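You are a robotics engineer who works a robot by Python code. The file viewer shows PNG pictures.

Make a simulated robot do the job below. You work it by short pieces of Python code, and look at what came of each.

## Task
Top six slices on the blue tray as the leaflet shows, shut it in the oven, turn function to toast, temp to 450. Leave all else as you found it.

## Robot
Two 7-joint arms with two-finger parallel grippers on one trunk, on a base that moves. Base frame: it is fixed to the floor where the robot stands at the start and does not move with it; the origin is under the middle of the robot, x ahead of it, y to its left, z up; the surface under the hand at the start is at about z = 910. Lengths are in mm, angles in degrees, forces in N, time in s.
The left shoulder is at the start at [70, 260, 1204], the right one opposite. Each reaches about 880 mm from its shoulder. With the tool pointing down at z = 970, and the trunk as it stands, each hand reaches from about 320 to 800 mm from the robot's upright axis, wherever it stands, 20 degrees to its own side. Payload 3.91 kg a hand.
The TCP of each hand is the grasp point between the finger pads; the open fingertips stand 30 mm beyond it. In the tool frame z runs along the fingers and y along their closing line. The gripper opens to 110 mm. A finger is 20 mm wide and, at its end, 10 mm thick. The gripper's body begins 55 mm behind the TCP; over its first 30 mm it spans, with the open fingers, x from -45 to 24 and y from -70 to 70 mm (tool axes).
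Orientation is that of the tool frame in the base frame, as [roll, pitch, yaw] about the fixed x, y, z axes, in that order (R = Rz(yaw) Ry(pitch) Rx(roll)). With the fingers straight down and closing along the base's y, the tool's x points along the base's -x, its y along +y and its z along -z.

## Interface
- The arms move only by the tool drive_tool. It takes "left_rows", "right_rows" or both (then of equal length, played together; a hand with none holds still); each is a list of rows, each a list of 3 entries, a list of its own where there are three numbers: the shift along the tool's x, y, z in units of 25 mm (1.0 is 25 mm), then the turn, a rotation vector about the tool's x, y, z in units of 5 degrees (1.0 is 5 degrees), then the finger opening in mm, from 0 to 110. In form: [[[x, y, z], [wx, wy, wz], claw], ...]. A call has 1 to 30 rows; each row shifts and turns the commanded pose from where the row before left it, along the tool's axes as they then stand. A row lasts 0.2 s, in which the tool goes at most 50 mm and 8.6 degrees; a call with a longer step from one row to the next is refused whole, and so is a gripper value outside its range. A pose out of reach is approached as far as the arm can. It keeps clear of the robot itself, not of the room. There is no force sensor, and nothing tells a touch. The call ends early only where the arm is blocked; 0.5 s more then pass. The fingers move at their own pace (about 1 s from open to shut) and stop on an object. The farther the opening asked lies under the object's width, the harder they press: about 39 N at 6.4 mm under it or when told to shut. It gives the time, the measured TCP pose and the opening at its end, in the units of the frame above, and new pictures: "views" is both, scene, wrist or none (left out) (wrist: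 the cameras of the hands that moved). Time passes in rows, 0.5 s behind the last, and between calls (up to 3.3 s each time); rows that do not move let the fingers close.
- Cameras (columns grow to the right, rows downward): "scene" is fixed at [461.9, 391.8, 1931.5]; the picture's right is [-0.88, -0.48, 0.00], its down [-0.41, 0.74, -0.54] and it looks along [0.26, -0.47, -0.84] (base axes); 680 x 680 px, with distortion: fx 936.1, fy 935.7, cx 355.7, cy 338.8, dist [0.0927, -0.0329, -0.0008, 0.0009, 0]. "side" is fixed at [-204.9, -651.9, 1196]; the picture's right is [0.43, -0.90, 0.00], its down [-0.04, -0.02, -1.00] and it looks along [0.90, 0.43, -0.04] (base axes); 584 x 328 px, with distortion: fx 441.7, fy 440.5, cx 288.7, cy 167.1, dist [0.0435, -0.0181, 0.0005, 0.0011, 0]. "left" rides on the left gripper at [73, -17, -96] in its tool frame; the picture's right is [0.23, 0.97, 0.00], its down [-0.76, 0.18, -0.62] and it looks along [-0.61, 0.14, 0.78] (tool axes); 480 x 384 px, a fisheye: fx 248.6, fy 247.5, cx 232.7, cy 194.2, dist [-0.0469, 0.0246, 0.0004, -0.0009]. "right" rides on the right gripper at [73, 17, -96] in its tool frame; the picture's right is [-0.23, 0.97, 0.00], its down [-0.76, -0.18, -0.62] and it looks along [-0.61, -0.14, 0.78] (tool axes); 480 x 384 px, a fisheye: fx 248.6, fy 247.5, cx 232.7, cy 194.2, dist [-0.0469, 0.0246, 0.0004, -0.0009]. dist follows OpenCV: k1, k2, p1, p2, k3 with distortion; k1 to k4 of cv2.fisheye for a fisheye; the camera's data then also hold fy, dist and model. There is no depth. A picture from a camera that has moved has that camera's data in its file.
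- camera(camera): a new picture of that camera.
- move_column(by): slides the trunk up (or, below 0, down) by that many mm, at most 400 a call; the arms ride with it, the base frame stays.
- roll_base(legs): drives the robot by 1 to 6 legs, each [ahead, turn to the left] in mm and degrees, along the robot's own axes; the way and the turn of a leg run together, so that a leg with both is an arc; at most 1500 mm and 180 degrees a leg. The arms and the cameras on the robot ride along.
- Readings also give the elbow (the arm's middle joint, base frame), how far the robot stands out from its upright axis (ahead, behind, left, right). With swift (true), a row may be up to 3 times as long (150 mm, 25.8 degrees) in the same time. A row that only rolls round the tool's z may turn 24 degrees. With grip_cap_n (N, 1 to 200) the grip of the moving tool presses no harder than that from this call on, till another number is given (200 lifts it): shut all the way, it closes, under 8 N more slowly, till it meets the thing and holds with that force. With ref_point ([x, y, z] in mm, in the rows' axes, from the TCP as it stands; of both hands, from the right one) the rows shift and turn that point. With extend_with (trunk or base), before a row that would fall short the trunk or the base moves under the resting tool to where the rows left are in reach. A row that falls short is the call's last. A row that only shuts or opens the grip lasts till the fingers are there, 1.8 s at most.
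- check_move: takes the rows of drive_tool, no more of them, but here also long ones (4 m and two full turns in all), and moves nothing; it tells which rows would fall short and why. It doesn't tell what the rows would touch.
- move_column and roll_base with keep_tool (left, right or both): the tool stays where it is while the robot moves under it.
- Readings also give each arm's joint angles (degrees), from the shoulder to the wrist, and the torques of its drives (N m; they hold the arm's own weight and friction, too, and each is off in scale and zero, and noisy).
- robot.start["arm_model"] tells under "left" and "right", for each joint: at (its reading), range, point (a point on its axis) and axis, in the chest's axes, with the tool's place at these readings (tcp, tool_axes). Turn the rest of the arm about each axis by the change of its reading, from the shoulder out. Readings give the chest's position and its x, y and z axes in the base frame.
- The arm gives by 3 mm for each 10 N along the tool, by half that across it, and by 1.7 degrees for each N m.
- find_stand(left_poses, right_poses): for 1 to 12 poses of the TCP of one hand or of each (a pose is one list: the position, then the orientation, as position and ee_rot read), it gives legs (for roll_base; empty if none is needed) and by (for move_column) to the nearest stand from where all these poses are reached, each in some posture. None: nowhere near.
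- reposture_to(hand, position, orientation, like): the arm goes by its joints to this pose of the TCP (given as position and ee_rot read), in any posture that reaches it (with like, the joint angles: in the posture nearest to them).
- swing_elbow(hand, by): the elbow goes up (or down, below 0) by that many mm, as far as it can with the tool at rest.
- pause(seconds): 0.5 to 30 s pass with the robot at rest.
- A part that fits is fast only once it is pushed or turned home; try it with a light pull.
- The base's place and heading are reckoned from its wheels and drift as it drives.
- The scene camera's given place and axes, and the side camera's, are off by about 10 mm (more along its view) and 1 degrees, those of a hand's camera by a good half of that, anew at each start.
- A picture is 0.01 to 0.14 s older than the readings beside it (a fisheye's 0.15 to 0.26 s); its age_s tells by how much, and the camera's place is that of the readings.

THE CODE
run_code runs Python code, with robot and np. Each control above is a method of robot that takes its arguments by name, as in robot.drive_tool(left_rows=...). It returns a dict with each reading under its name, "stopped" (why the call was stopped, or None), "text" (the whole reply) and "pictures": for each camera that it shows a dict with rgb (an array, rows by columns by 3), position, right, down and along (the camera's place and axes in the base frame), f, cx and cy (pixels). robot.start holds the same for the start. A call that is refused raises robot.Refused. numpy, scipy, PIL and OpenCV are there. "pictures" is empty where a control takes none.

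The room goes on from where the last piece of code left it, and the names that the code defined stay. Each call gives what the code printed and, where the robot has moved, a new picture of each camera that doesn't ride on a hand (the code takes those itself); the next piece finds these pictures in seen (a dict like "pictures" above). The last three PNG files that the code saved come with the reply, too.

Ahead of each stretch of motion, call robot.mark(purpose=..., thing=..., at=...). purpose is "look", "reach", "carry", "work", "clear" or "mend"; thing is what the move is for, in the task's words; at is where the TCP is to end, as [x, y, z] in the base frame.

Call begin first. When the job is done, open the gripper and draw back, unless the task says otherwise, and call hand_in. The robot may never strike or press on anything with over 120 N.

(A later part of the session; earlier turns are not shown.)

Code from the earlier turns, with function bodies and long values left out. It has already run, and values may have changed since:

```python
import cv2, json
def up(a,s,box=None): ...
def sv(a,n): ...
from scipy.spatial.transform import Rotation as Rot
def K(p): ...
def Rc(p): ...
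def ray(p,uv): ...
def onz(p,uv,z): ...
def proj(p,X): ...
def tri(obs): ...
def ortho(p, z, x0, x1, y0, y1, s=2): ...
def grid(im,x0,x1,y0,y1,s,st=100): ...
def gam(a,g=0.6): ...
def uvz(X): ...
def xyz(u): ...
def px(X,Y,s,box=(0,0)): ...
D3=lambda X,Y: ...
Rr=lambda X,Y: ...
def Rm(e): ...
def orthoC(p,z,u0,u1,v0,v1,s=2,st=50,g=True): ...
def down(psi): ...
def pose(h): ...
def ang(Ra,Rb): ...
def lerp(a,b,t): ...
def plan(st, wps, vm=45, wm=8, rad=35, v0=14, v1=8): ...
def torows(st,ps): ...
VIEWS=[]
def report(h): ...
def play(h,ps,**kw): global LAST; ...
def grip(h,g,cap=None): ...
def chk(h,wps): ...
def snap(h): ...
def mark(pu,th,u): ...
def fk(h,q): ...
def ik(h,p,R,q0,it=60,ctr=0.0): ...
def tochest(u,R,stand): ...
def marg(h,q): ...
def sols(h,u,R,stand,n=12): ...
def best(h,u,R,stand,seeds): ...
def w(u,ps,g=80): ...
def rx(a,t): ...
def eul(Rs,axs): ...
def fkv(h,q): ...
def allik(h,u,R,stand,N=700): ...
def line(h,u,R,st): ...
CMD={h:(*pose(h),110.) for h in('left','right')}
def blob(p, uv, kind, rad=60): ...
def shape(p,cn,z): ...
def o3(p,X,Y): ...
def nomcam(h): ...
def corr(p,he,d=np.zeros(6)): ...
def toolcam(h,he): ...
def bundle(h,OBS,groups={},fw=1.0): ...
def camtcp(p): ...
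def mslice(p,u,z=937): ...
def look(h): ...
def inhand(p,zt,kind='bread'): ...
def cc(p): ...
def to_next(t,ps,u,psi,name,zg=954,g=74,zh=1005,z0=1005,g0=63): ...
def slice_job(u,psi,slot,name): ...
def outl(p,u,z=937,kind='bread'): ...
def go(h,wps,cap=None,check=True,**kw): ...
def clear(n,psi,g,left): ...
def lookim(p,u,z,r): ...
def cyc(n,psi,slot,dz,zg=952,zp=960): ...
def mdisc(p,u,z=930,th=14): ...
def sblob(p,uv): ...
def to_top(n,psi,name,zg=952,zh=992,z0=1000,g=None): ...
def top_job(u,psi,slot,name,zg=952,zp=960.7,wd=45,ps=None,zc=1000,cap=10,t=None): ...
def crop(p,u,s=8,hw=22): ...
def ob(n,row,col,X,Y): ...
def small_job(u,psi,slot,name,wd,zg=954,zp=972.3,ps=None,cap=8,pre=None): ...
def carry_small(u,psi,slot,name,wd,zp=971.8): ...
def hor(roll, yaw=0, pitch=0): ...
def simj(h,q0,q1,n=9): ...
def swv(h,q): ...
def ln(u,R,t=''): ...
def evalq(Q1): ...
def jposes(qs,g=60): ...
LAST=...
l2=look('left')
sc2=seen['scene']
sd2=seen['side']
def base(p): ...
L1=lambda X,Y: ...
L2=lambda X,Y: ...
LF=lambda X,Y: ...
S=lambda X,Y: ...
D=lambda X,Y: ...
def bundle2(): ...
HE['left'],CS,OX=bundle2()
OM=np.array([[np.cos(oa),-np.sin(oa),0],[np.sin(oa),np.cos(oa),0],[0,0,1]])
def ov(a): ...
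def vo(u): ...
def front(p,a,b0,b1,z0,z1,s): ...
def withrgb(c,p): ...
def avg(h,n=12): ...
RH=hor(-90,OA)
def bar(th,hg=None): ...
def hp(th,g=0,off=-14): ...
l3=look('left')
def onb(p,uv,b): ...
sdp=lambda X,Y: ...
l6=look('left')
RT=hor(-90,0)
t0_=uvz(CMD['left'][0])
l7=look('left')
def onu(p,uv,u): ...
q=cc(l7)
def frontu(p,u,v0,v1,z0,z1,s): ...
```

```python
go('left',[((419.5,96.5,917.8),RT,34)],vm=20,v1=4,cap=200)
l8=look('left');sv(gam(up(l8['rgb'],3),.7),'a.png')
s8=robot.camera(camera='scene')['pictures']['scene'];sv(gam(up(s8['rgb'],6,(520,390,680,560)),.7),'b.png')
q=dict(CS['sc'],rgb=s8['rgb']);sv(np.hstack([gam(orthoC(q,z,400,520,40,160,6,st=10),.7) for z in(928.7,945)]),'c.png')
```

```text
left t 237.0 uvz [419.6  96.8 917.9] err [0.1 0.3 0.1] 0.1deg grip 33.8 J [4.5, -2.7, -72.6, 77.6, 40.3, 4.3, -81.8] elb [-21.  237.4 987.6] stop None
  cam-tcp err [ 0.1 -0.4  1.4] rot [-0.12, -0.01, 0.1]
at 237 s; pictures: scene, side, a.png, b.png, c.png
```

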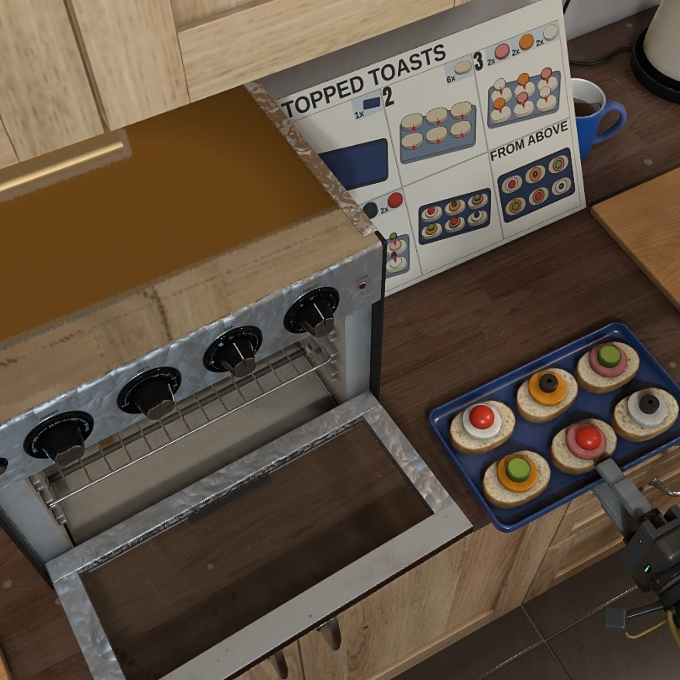

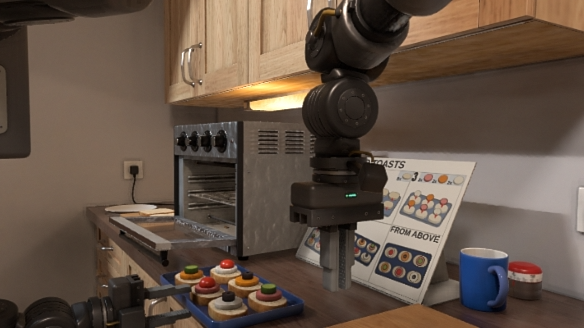

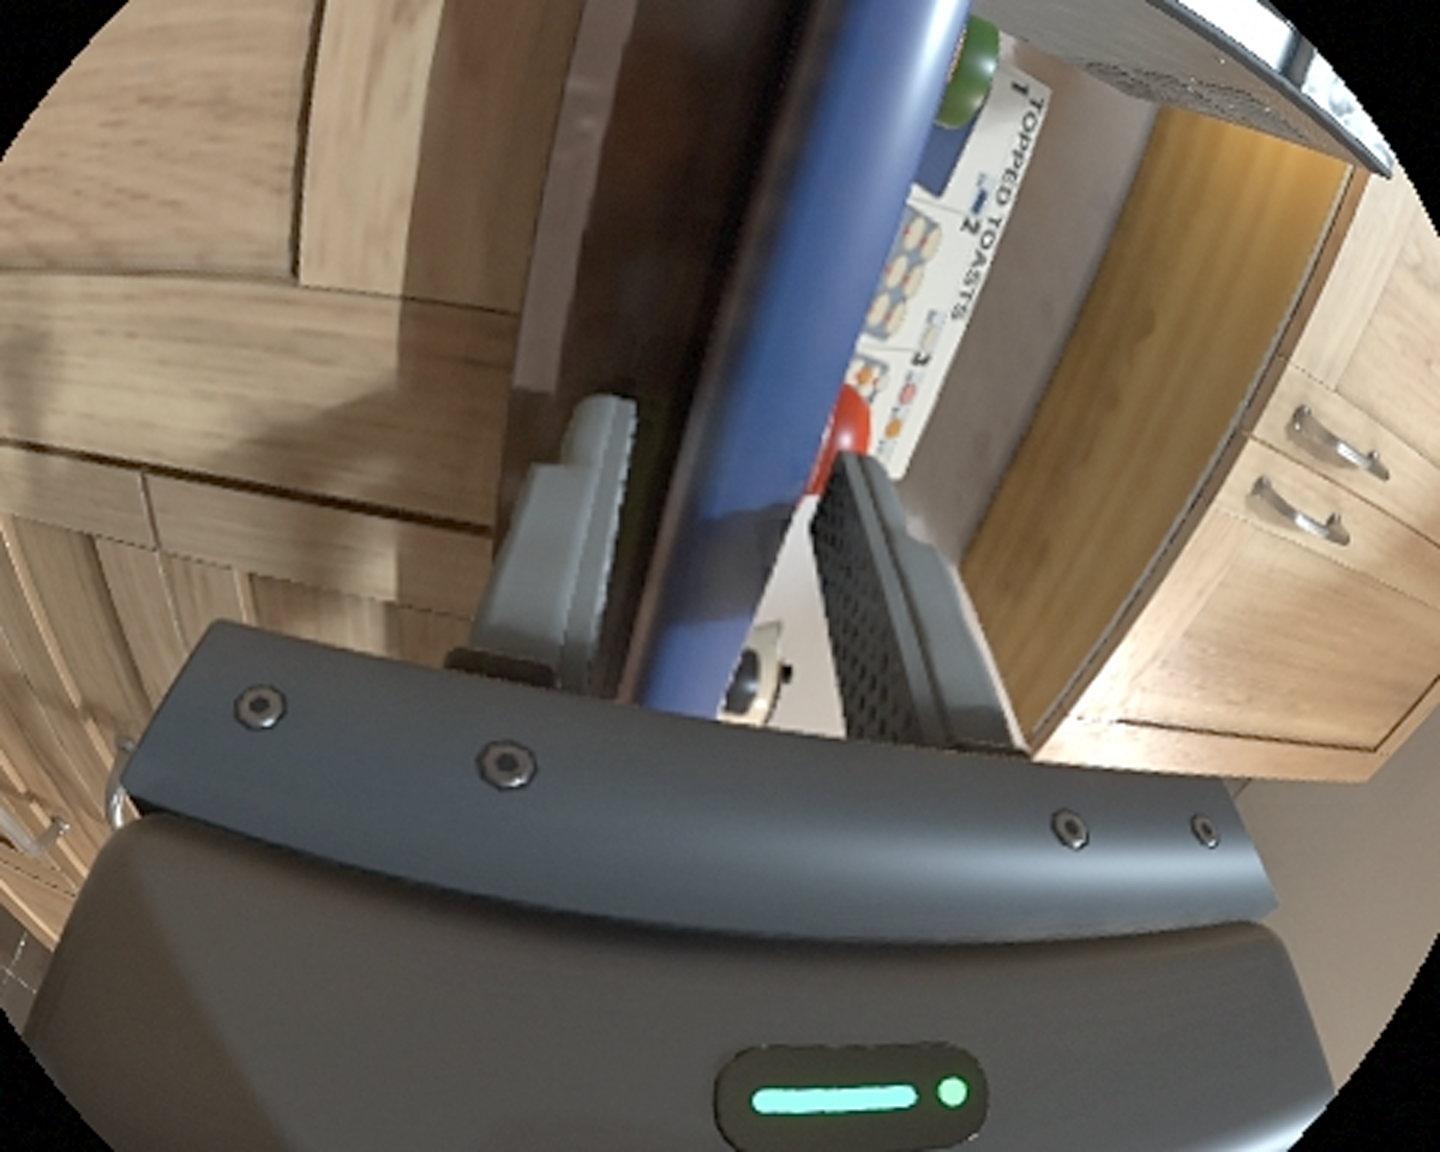

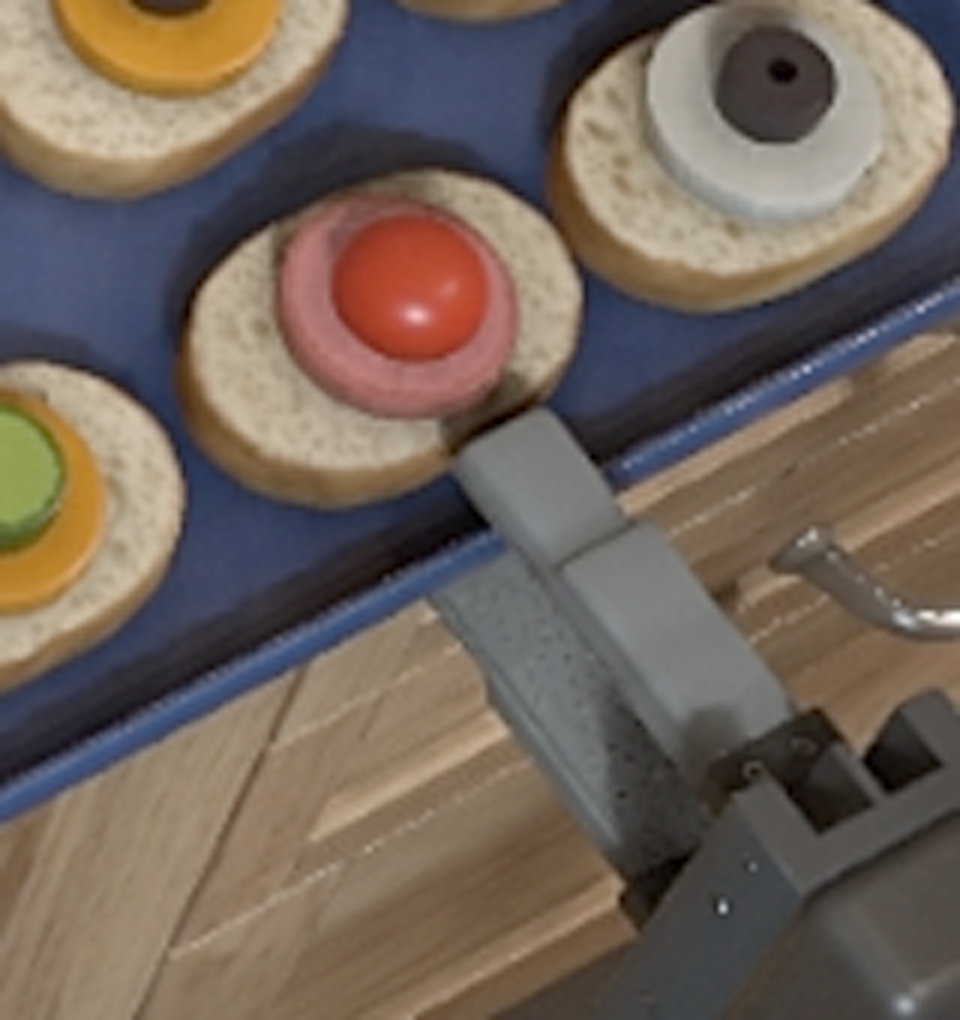

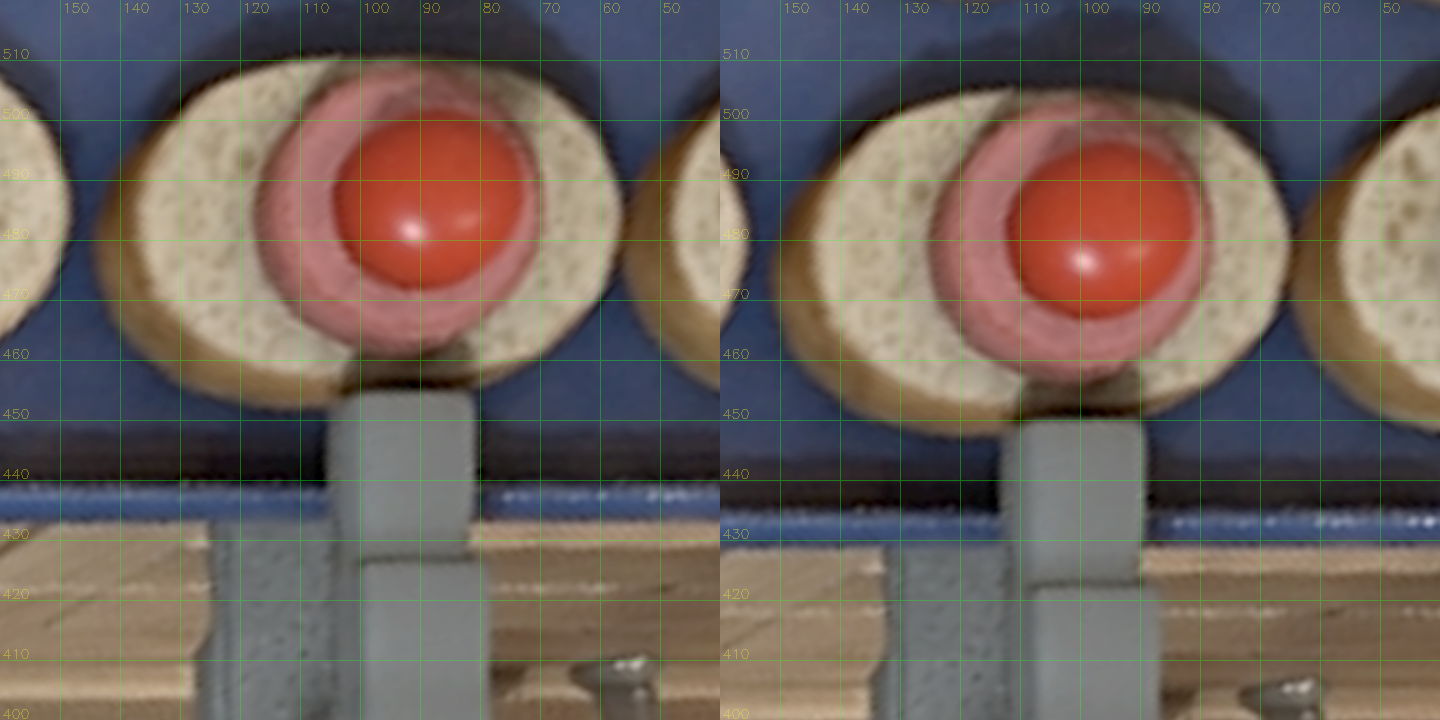

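```python
go('left',[((423,95.8,918.3),RT,34)],vm=20,v1=4)
grip('left',0);print(LAST['left_joint torques'])
l9=look('left');s9=robot.camera(camera='scene')['pictures']['scene']
mark('carry','blue tray',ov((-8,0,1052)))
go('left',[((423,95.8,943),RT,0)],vm=7,v0=3,v1=4);print(LAST['left_joint torques'])
l10=look('left');sv(np.hstack([gam(up(p['rgb'],2),.7) for p in(l9,l10)]),'a.png')
sv(up(robot.camera(camera='side')['pictures']['side']['rgb'],6,(100,220,330,328)),'b.png')
```

```text
left t 237.6 uvz [422.7  95.5 916.7] err [-0.3 -0.3 -1.6] 0.1deg grip 33.8 J [4.7, -3.2, -72.5, 76.9, 40.1, 4.4, -81.6] elb [-19.2 236.4 986.4] stop None
left t 238.3 uvz [423.5  95.  921. ] err [ 0.5 -0.8  2.7] 0.2deg grip 19.6 J [4.8, -3.2, -72.5, 77.2, 40.2, 4.2, -81.8] elb [-16.9 239.2 988.8] stop None
[6.88, -6.43, -0.2, 6.2, -0.02, 0.13, -0.11]
  cam-tcp err [1.1 0.7 2.3] rot [-0.14, -0.33, 0.0]
left t 240.3 uvz [423.9  93.8 942.3] err [ 0.9 -2.  -0.7] 0.4deg grip 19.5 J [4.9, -2.4, -73.0, 83.1, 40.3, -0.5, -85.0] elb [-21.7 240.9 990.6] stop None
[12.39, -10.17, 0.37, 9.23, 0.36, 2.32, -0.15]
  cam-tcp err [ 0.9 -2.6  0.9] rot [0.14, 0.37, -0.02]
at 240 s; pictures: scene, side, a.png, b.png
```

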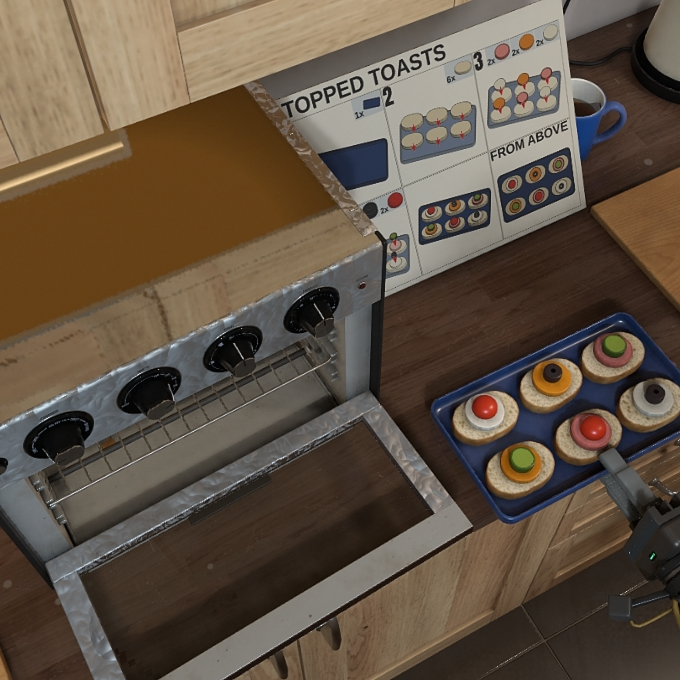

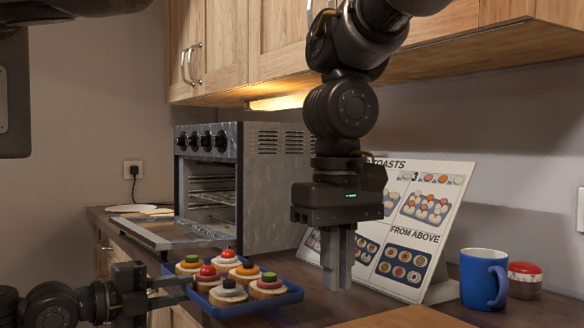

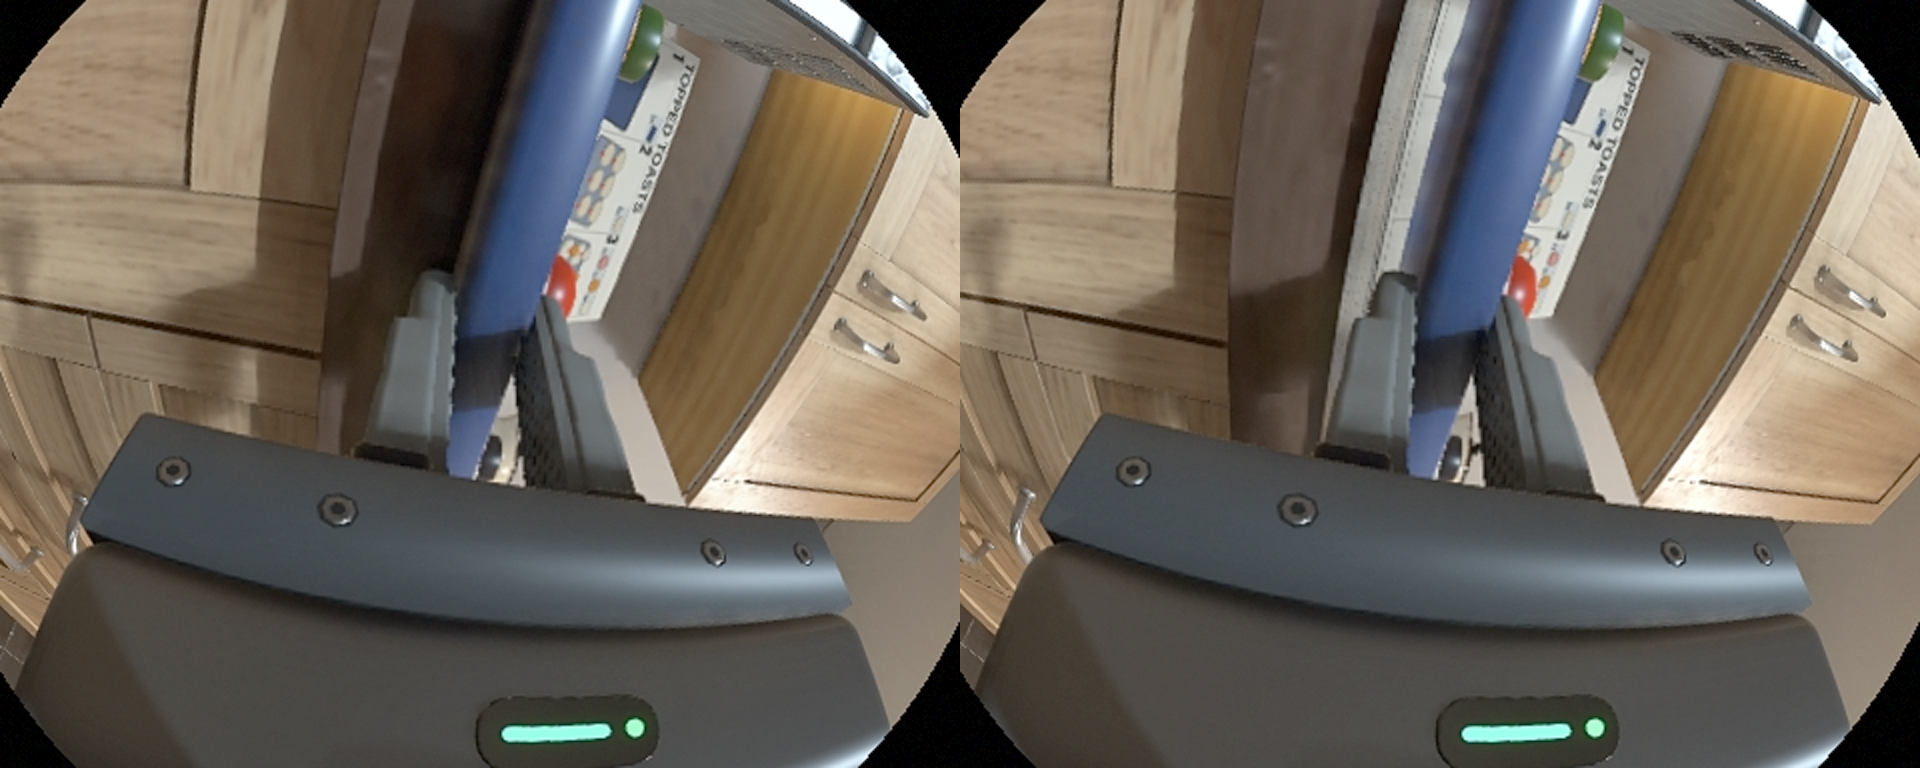

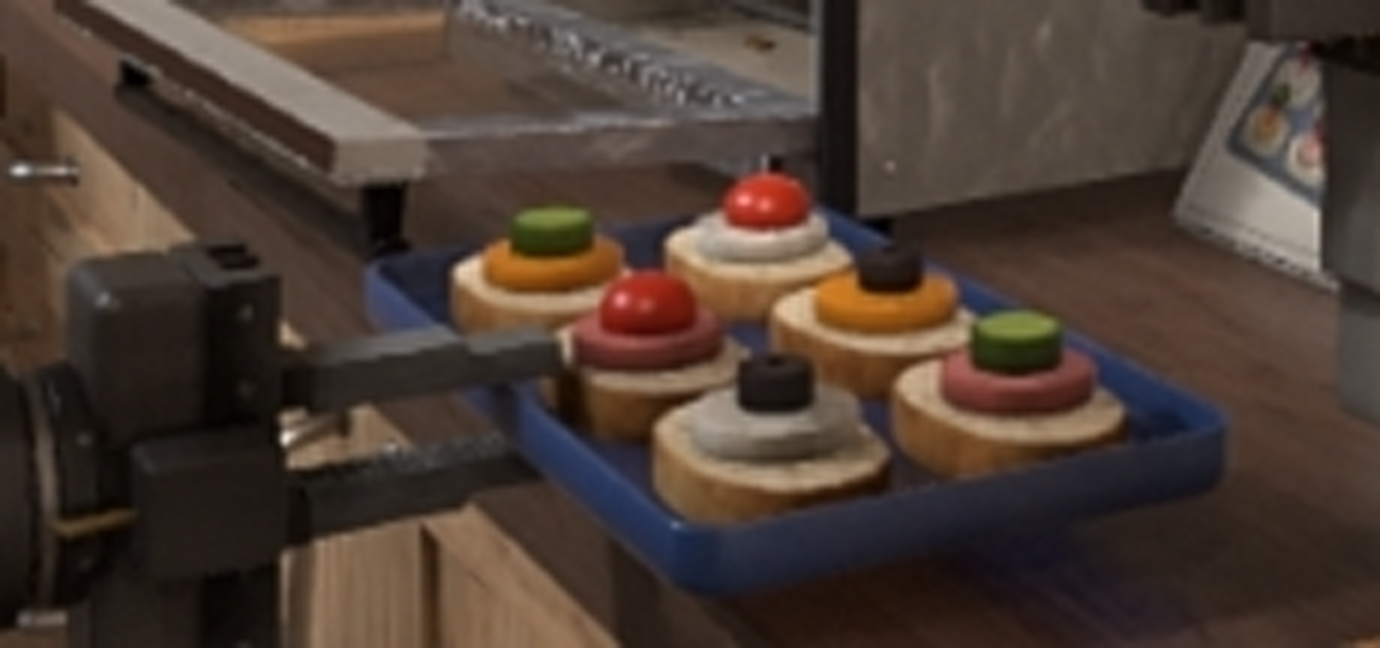

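```python
def cen(img,uv,kind,r=14):
    a_=cv2.GaussianBlur(up(img,4),(0,0),1.5).astype(float);R_,G_,B_=a_[...,0],a_[...,1],a_[...,2]
    m={'t':(R_>2.6*G_)&(R_>2.6*B_)&(R_>90),'g':(G_>1.05*R_)&(G_>1.35*B_),'k':(a_.max(2)<80)&(B_<R_*1.2)}[kind]
    yy,xx=np.mgrid[:m.shape[0],:m.shape[1]];m=m&(np.hypot(xx-uv[0]*4-1.5,yy-uv[1]*4-1.5)<r*4)
    return np.array([(xx[m].mean()+.5)/4-.5,(yy[m].mean()+.5)/4-.5])
TM=dict(BL=('t',(46.5+.5,93.5),946.5),BM=('k',(48,0),947),BR=('g',(46,-88.5),946),FL=('g',(-28.5,94.5),946),FM=('t',(-31.5,0),946.5),FR=('k',(-29.5,-88.5),947))
def tops(scimg,sdimg,c0,dz=0,yaw=0,names=None):
    out={};Ry=Rot.from_euler('z',yaw,degrees=True).as_matrix()
    for n,(k,d_,z) in TM.items():
        if names and n not in names: continue
        X=xyz(np.array([c0[0],c0[1],0])+Ry@[d_[0]-5.5,d_[1],z+dz]);a_=cen(scimg,proj(CS['sc'],X),k,17);b_=cen(sdimg,proj(CS['sd'],X),k,10)
        X,e=tri([(CS['sc'],a_),(CS['sd'],b_)]);out[n]=uvz(X)
    return out
T0=tops(sc2['rgb'],sd2['rgb'],(518.5,96.5));T1=tops(seen['scene']['rgb'],seen['side']['rgb'],(518.5,95),dz=22)
for n in T0: print(n,T0[n],T1[n]-T0[n])
sv(np.hstack([(0.75*gam(front(p,20,-220,220,940,1200,2),.7)+.25*grid(front(p,20,-220,220,940,1200,2),940,1200,-220,220,2,20)).astype(np.uint8) for p in (dict(CS['sc'],rgb=seen['scene']['rgb']),dict(CS['sd'],rgb=seen['side']['rgb']))]),'a.png')
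sv(gam(up(seen['side']['rgb'],10,(150,140,260,260)),.6),'b.png');sv(gam(up(seen['scene']['rgb'],4,(0,300,400,600)),.6),'c.png')
```

```text
BL [563.5 188.  943. ] [ 0.7 -1.3 21.2]
BM [563.3  96.4 948.5] [ 1.7 -2.3 21. ]
BR [559.9   8.1 943.5] [ 0.6 -1.5 21.4]
FL [486.2 189.2 943.8] [ 0.5 -1.3 21.9]
FM [482.7  95.4 941.9] [ 0.9 -1.6 21.3]
FR [485.8   8.5 945.3] [ 0.2 -1.3 21.2]
at 240 s; pictures: a.png, b.png, c.png
```

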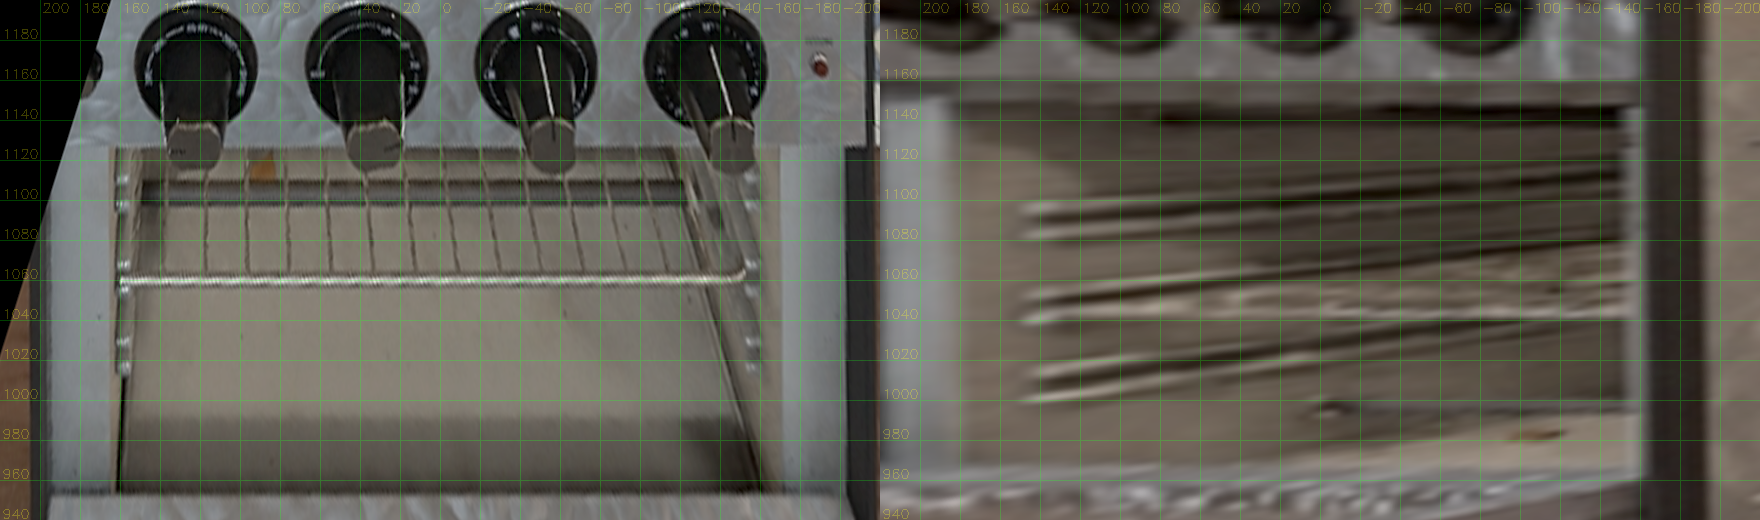

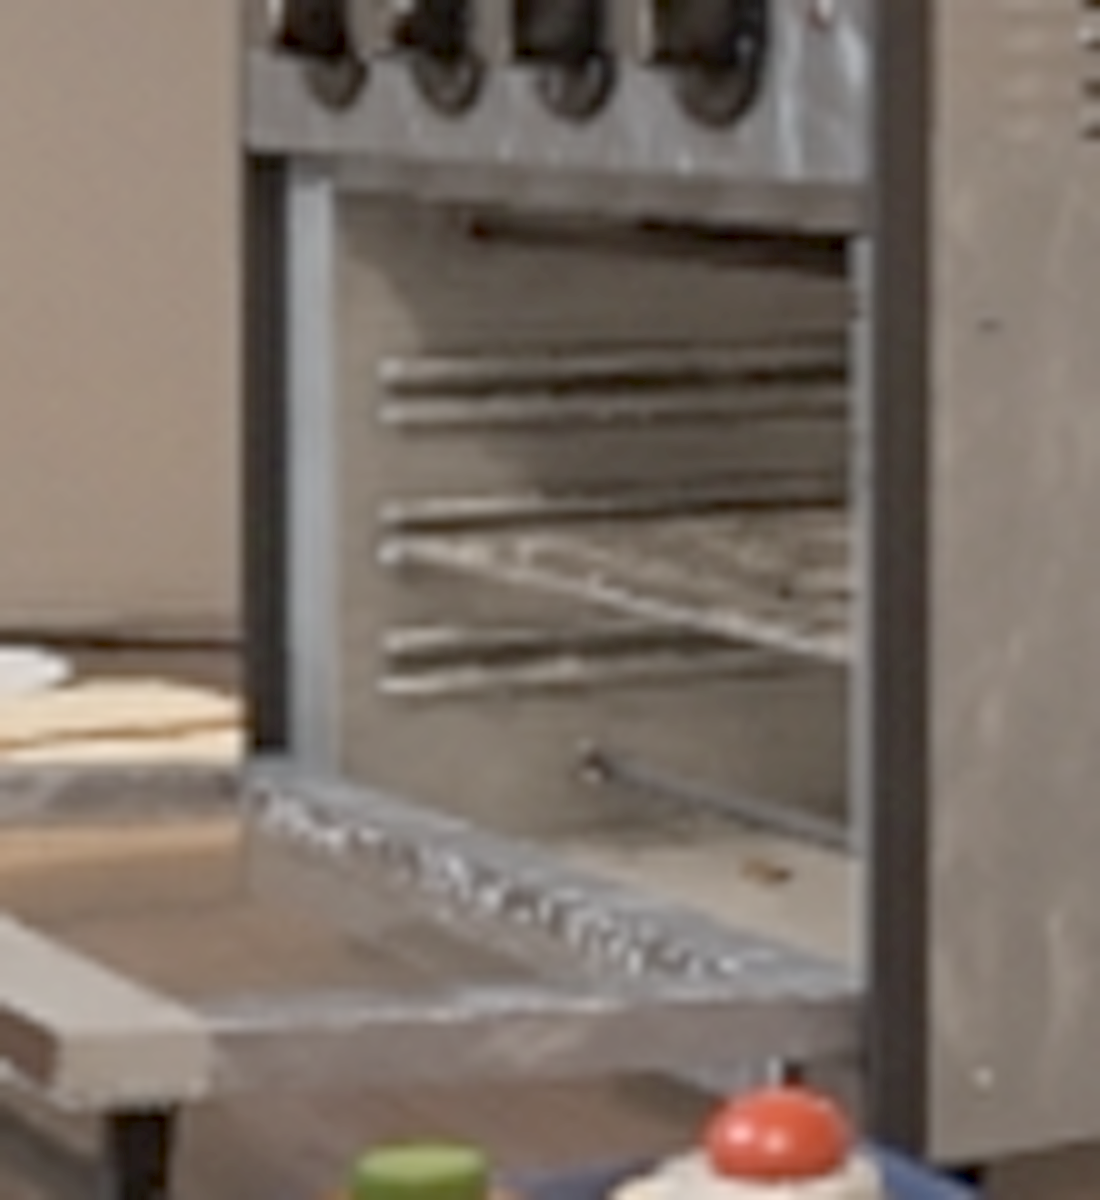

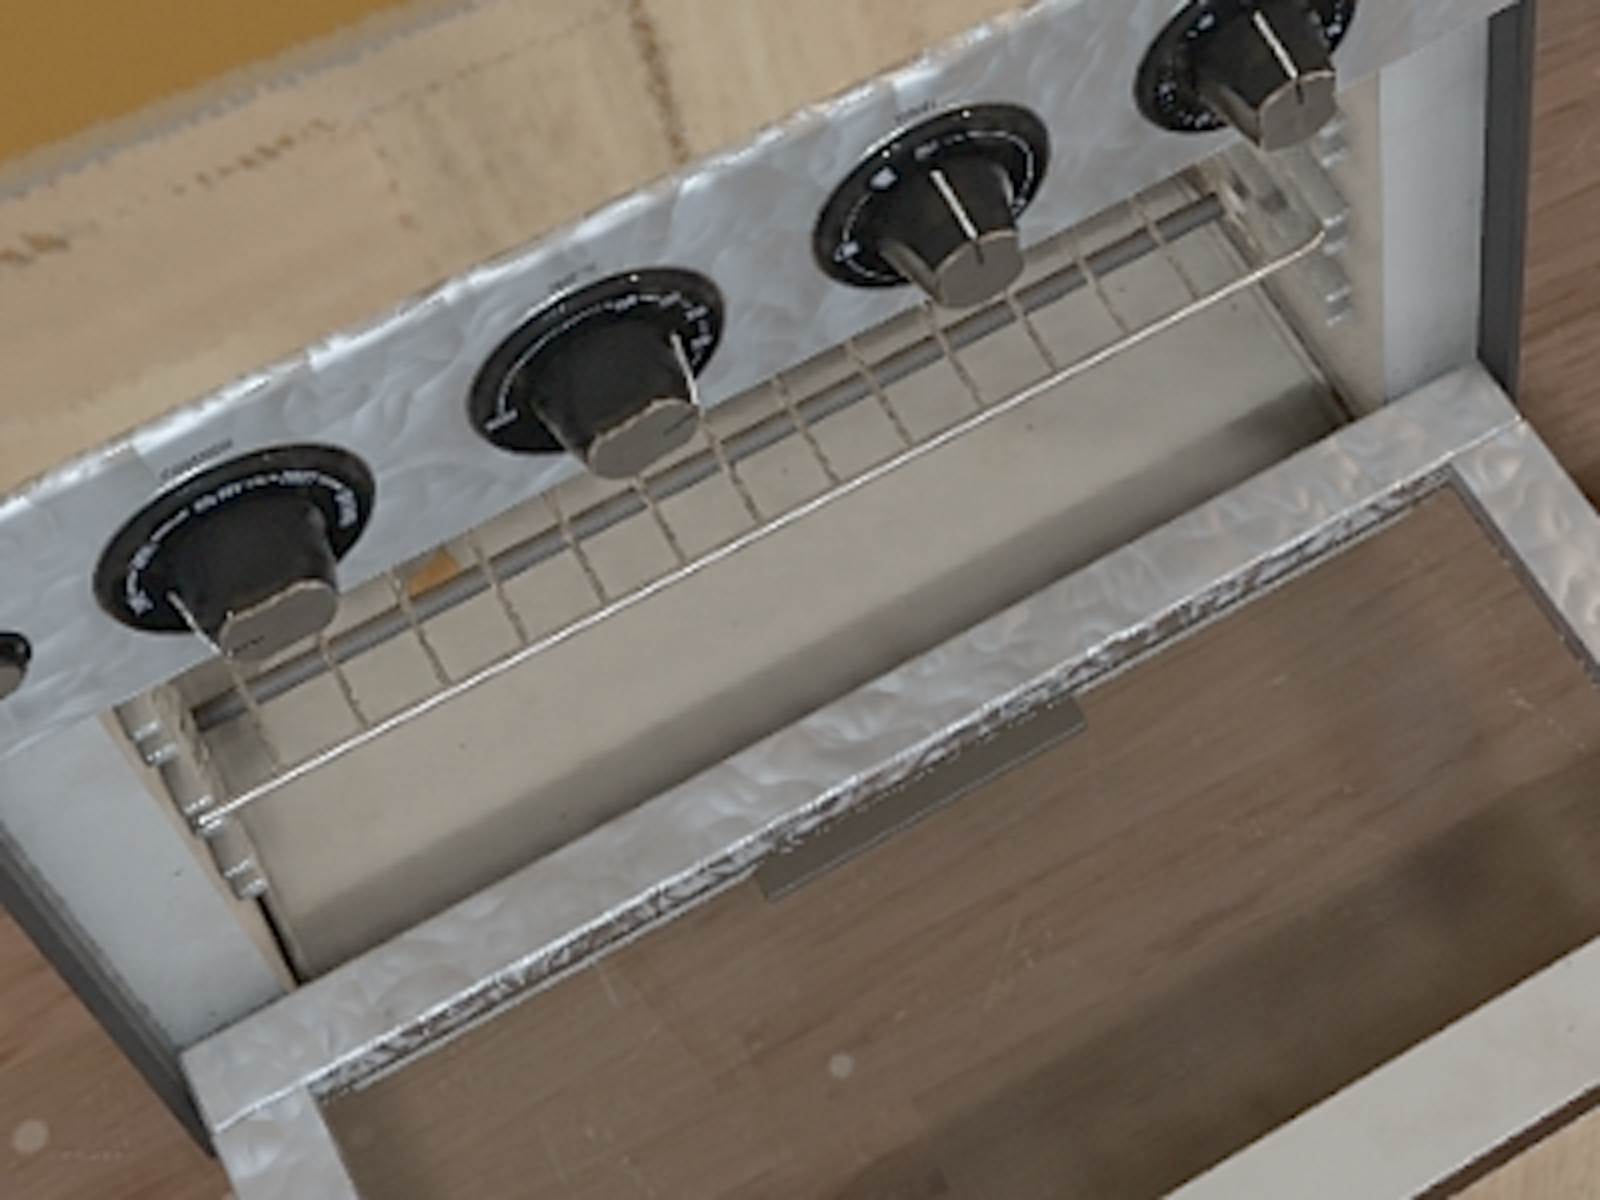

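```python
pre_=ov((-205,0,1068))
go('left',[((408,100,1062),RT,0),(pre_,RH,0)],vm=26,v0=5,v1=5,rad=70)
l11=look('left');sv(gam(up(l11['rgb'],2),.7),'a.png')
s=robot.camera(camera='scene')['pictures']['scene'];q=dict(CS['sc'],rgb=s['rgb'])
def topo(p,z,a0,a1,b0,b1,s,st=20):
    as_=a1-np.arange(int((a1-a0)*s))/s;bs=b1-np.arange(int((b1-b0)*s))/s;AA,BB=np.meshgrid(as_,bs,indexing='ij')
    uv=proj(p,xyz(ov(np.c_[AA.ravel(),BB.ravel(),np.full(AA.size,z)]))).reshape(*AA.shape,2).astype(np.float32)
    im=gam(cv2.remap(p['rgb'],uv[...,0],uv[...,1],cv2.INTER_CUBIC),.7);return (.75*im+.25*grid(im,a0,a1,b0,b1,s,st)).astype(np.uint8)
sv(topo(q,1075,-220,60,-210,210,4),'b.png')
```

```text
left t 245.1 uvz [ 416.8  479.  1068.5] err [ 0.3 -0.2  0.5] 0.4deg grip 19.5 J [25.4, 40.0, -55.3, 104.2, 17.5, -12.2, -48.0] elb [ -76.4  526.5 1092.2] stop None
  cam-tcp err [-0.1 -0.1  1.8] rot [-0.18, 0.31, 0.07]
at 245 s; pictures: scene, side, a.png, b.png
```

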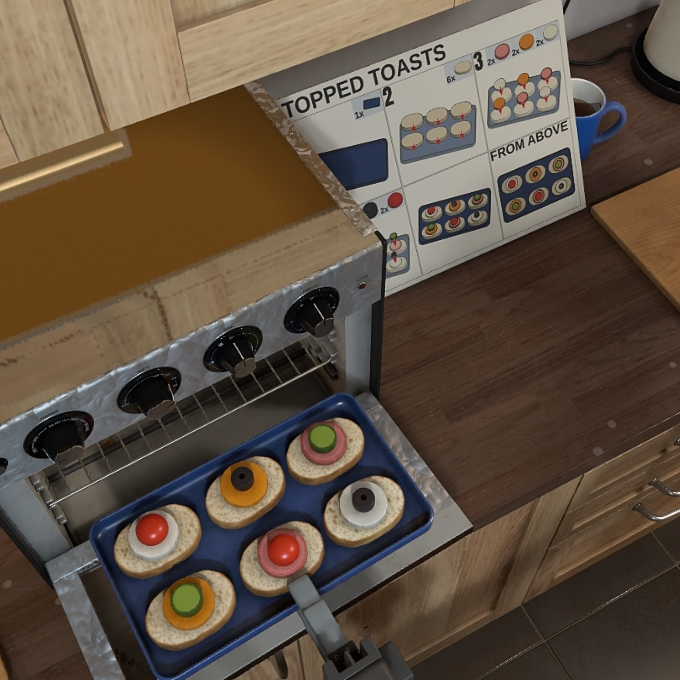

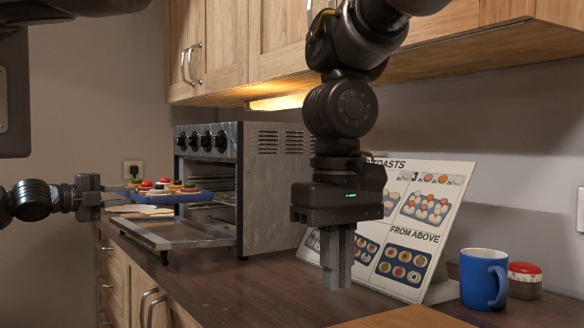

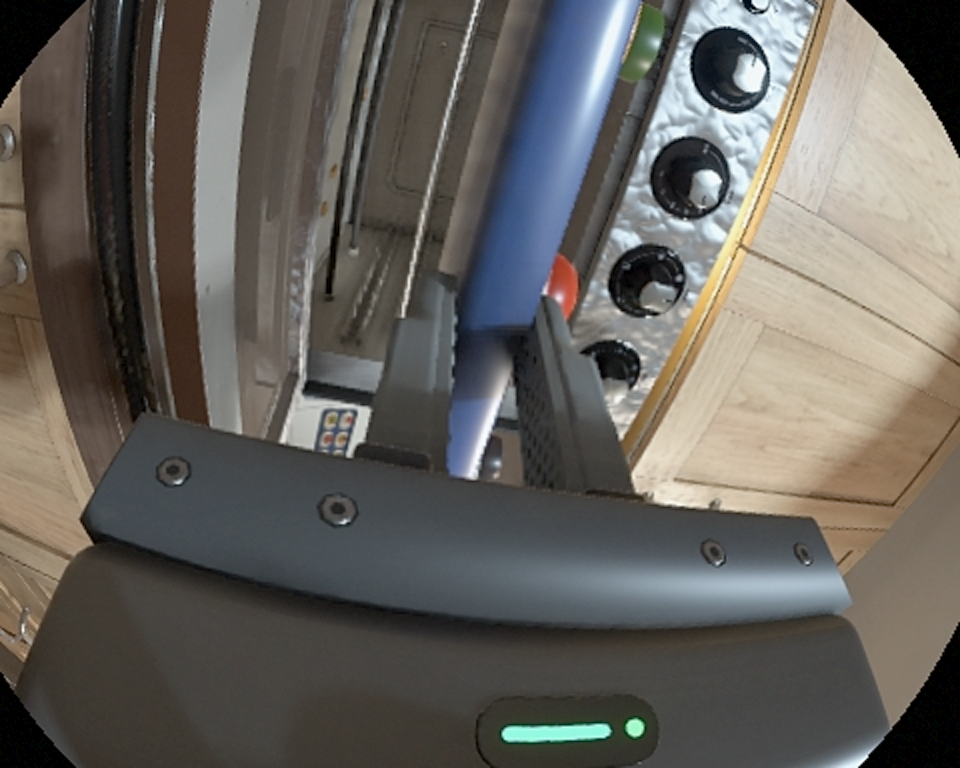

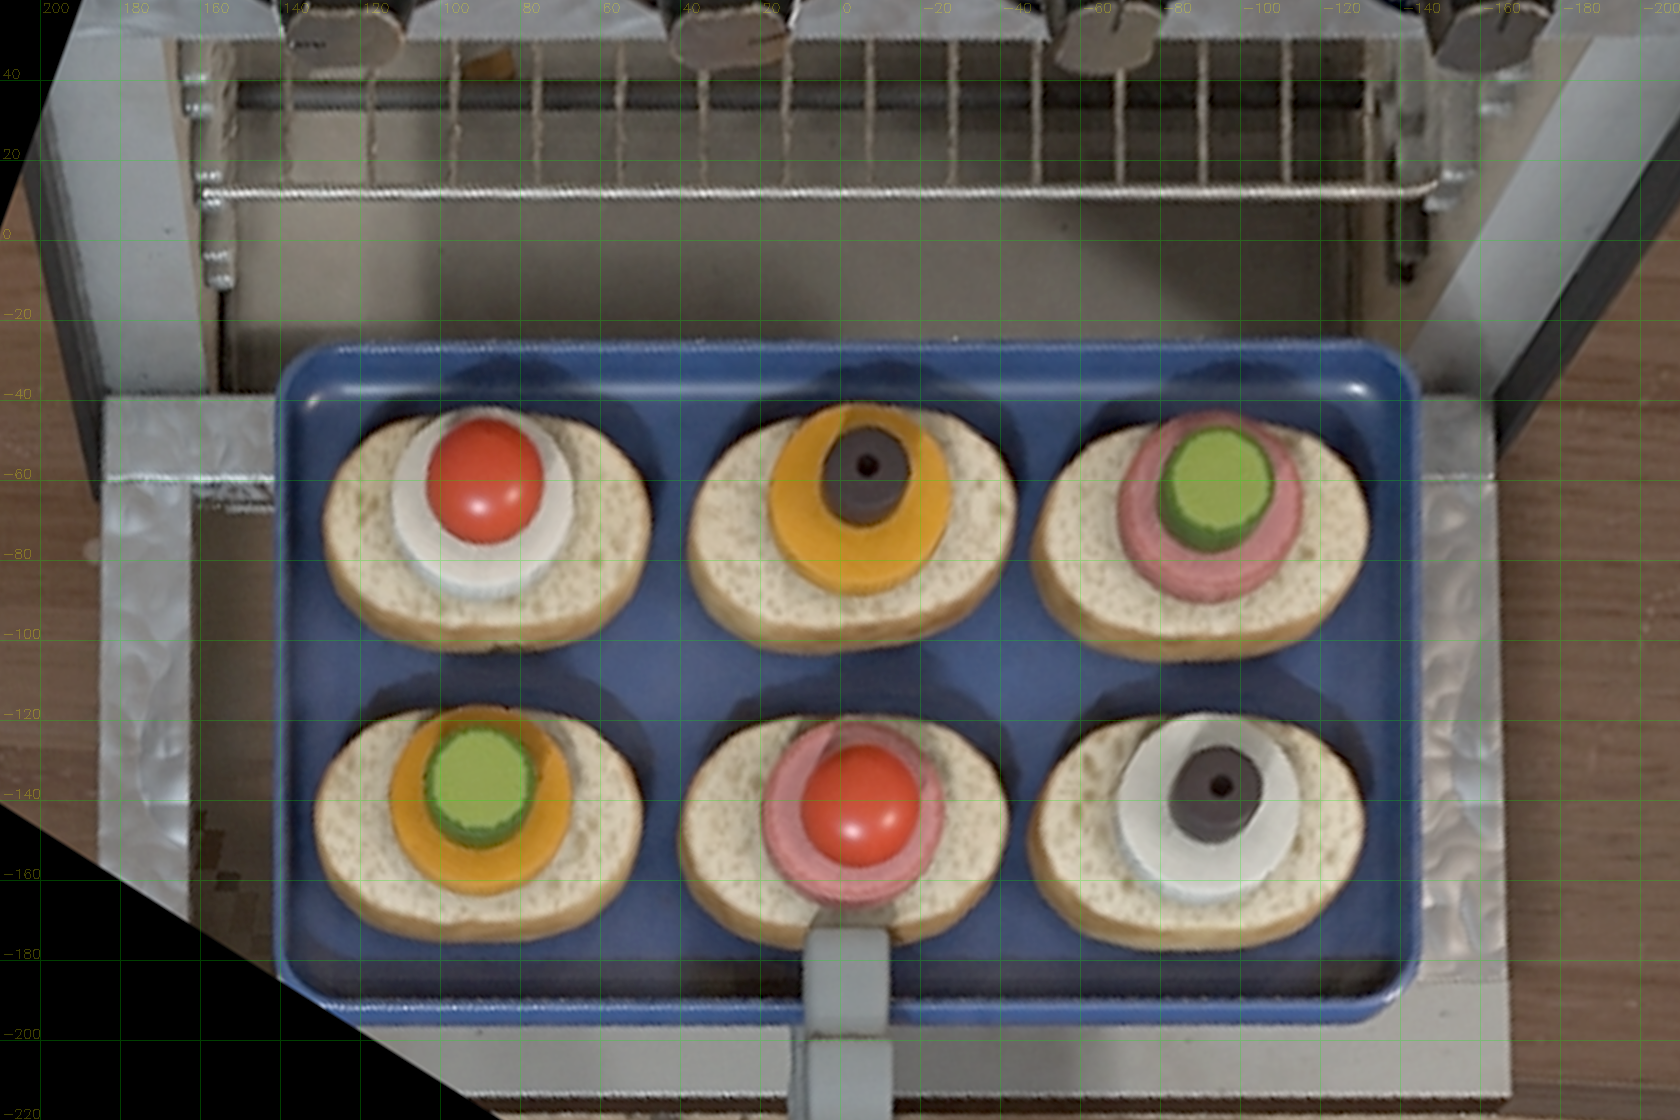

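```python
def ona(p,uv,a):
    o_=vo(uvz(p['position']));d=uvz(ray(p,uv)[0])@OM;return o_+d*(a-o_[0])/d[0]
q=cc(l11)
for uv in[(477,0),(445,130),(420,230),(402,316)]: print('rack',ona(q,px(*uv,2),32))
for uv in[(470,130),(450,230)]: print('tray far bottom edge',ona(q,px(*uv,2),-28))
q=cc(l2)
for uv in[(478,20),(448,200),(432,380),(423,520)]: print('rack l2',ona(q,px(*uv,3),32))
go('left',[(ov((-12,1.5,1067)),RH,0)],vm=24,v0=5,v1=4)
l12=look('left');sv(gam(up(l12['rgb'],3),.7),'a.png')
s=robot.camera(camera='scene')['pictures']['scene'];sv(np.vstack([topo(dict(CS['sc'],rgb=s['rgb']),z,-40,80,-210,210,4) for z in(1040,1075)]),'b.png')
```

```text
rack [  32.   111.9 1040.2]
rack [  32.    18.4 1041.9]
rack [  32.   -56.9 1041. ]
rack [  32.  -130.  1041.2]
tray far bottom edge [ -28.    30.2 1056. ]
tray far bottom edge [ -28.   -30.7 1059.1]
rack l2 [  32.   111.7 1041.1]
rack l2 [  32.    38.  1041.9]
rack l2 [  32.   -41.5 1043.5]
rack l2 [  32.  -115.8 1042.6]
left t 248.1 uvz [ 610.2  491.2 1066. ] err [ 1.1 -0.  -1. ] 0.3deg grip 19.5 J [45.8, 15.5, -57.4, 61.9, 9.5, -0.5, -44.4] elb [ 111.5  471.3 1116.2] stop None
  cam-tcp err [1.5 0.1 1.3] rot [-0.13, 0.12, -0.11]
at 248 s; pictures: scene, side, a.png, b.png
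```

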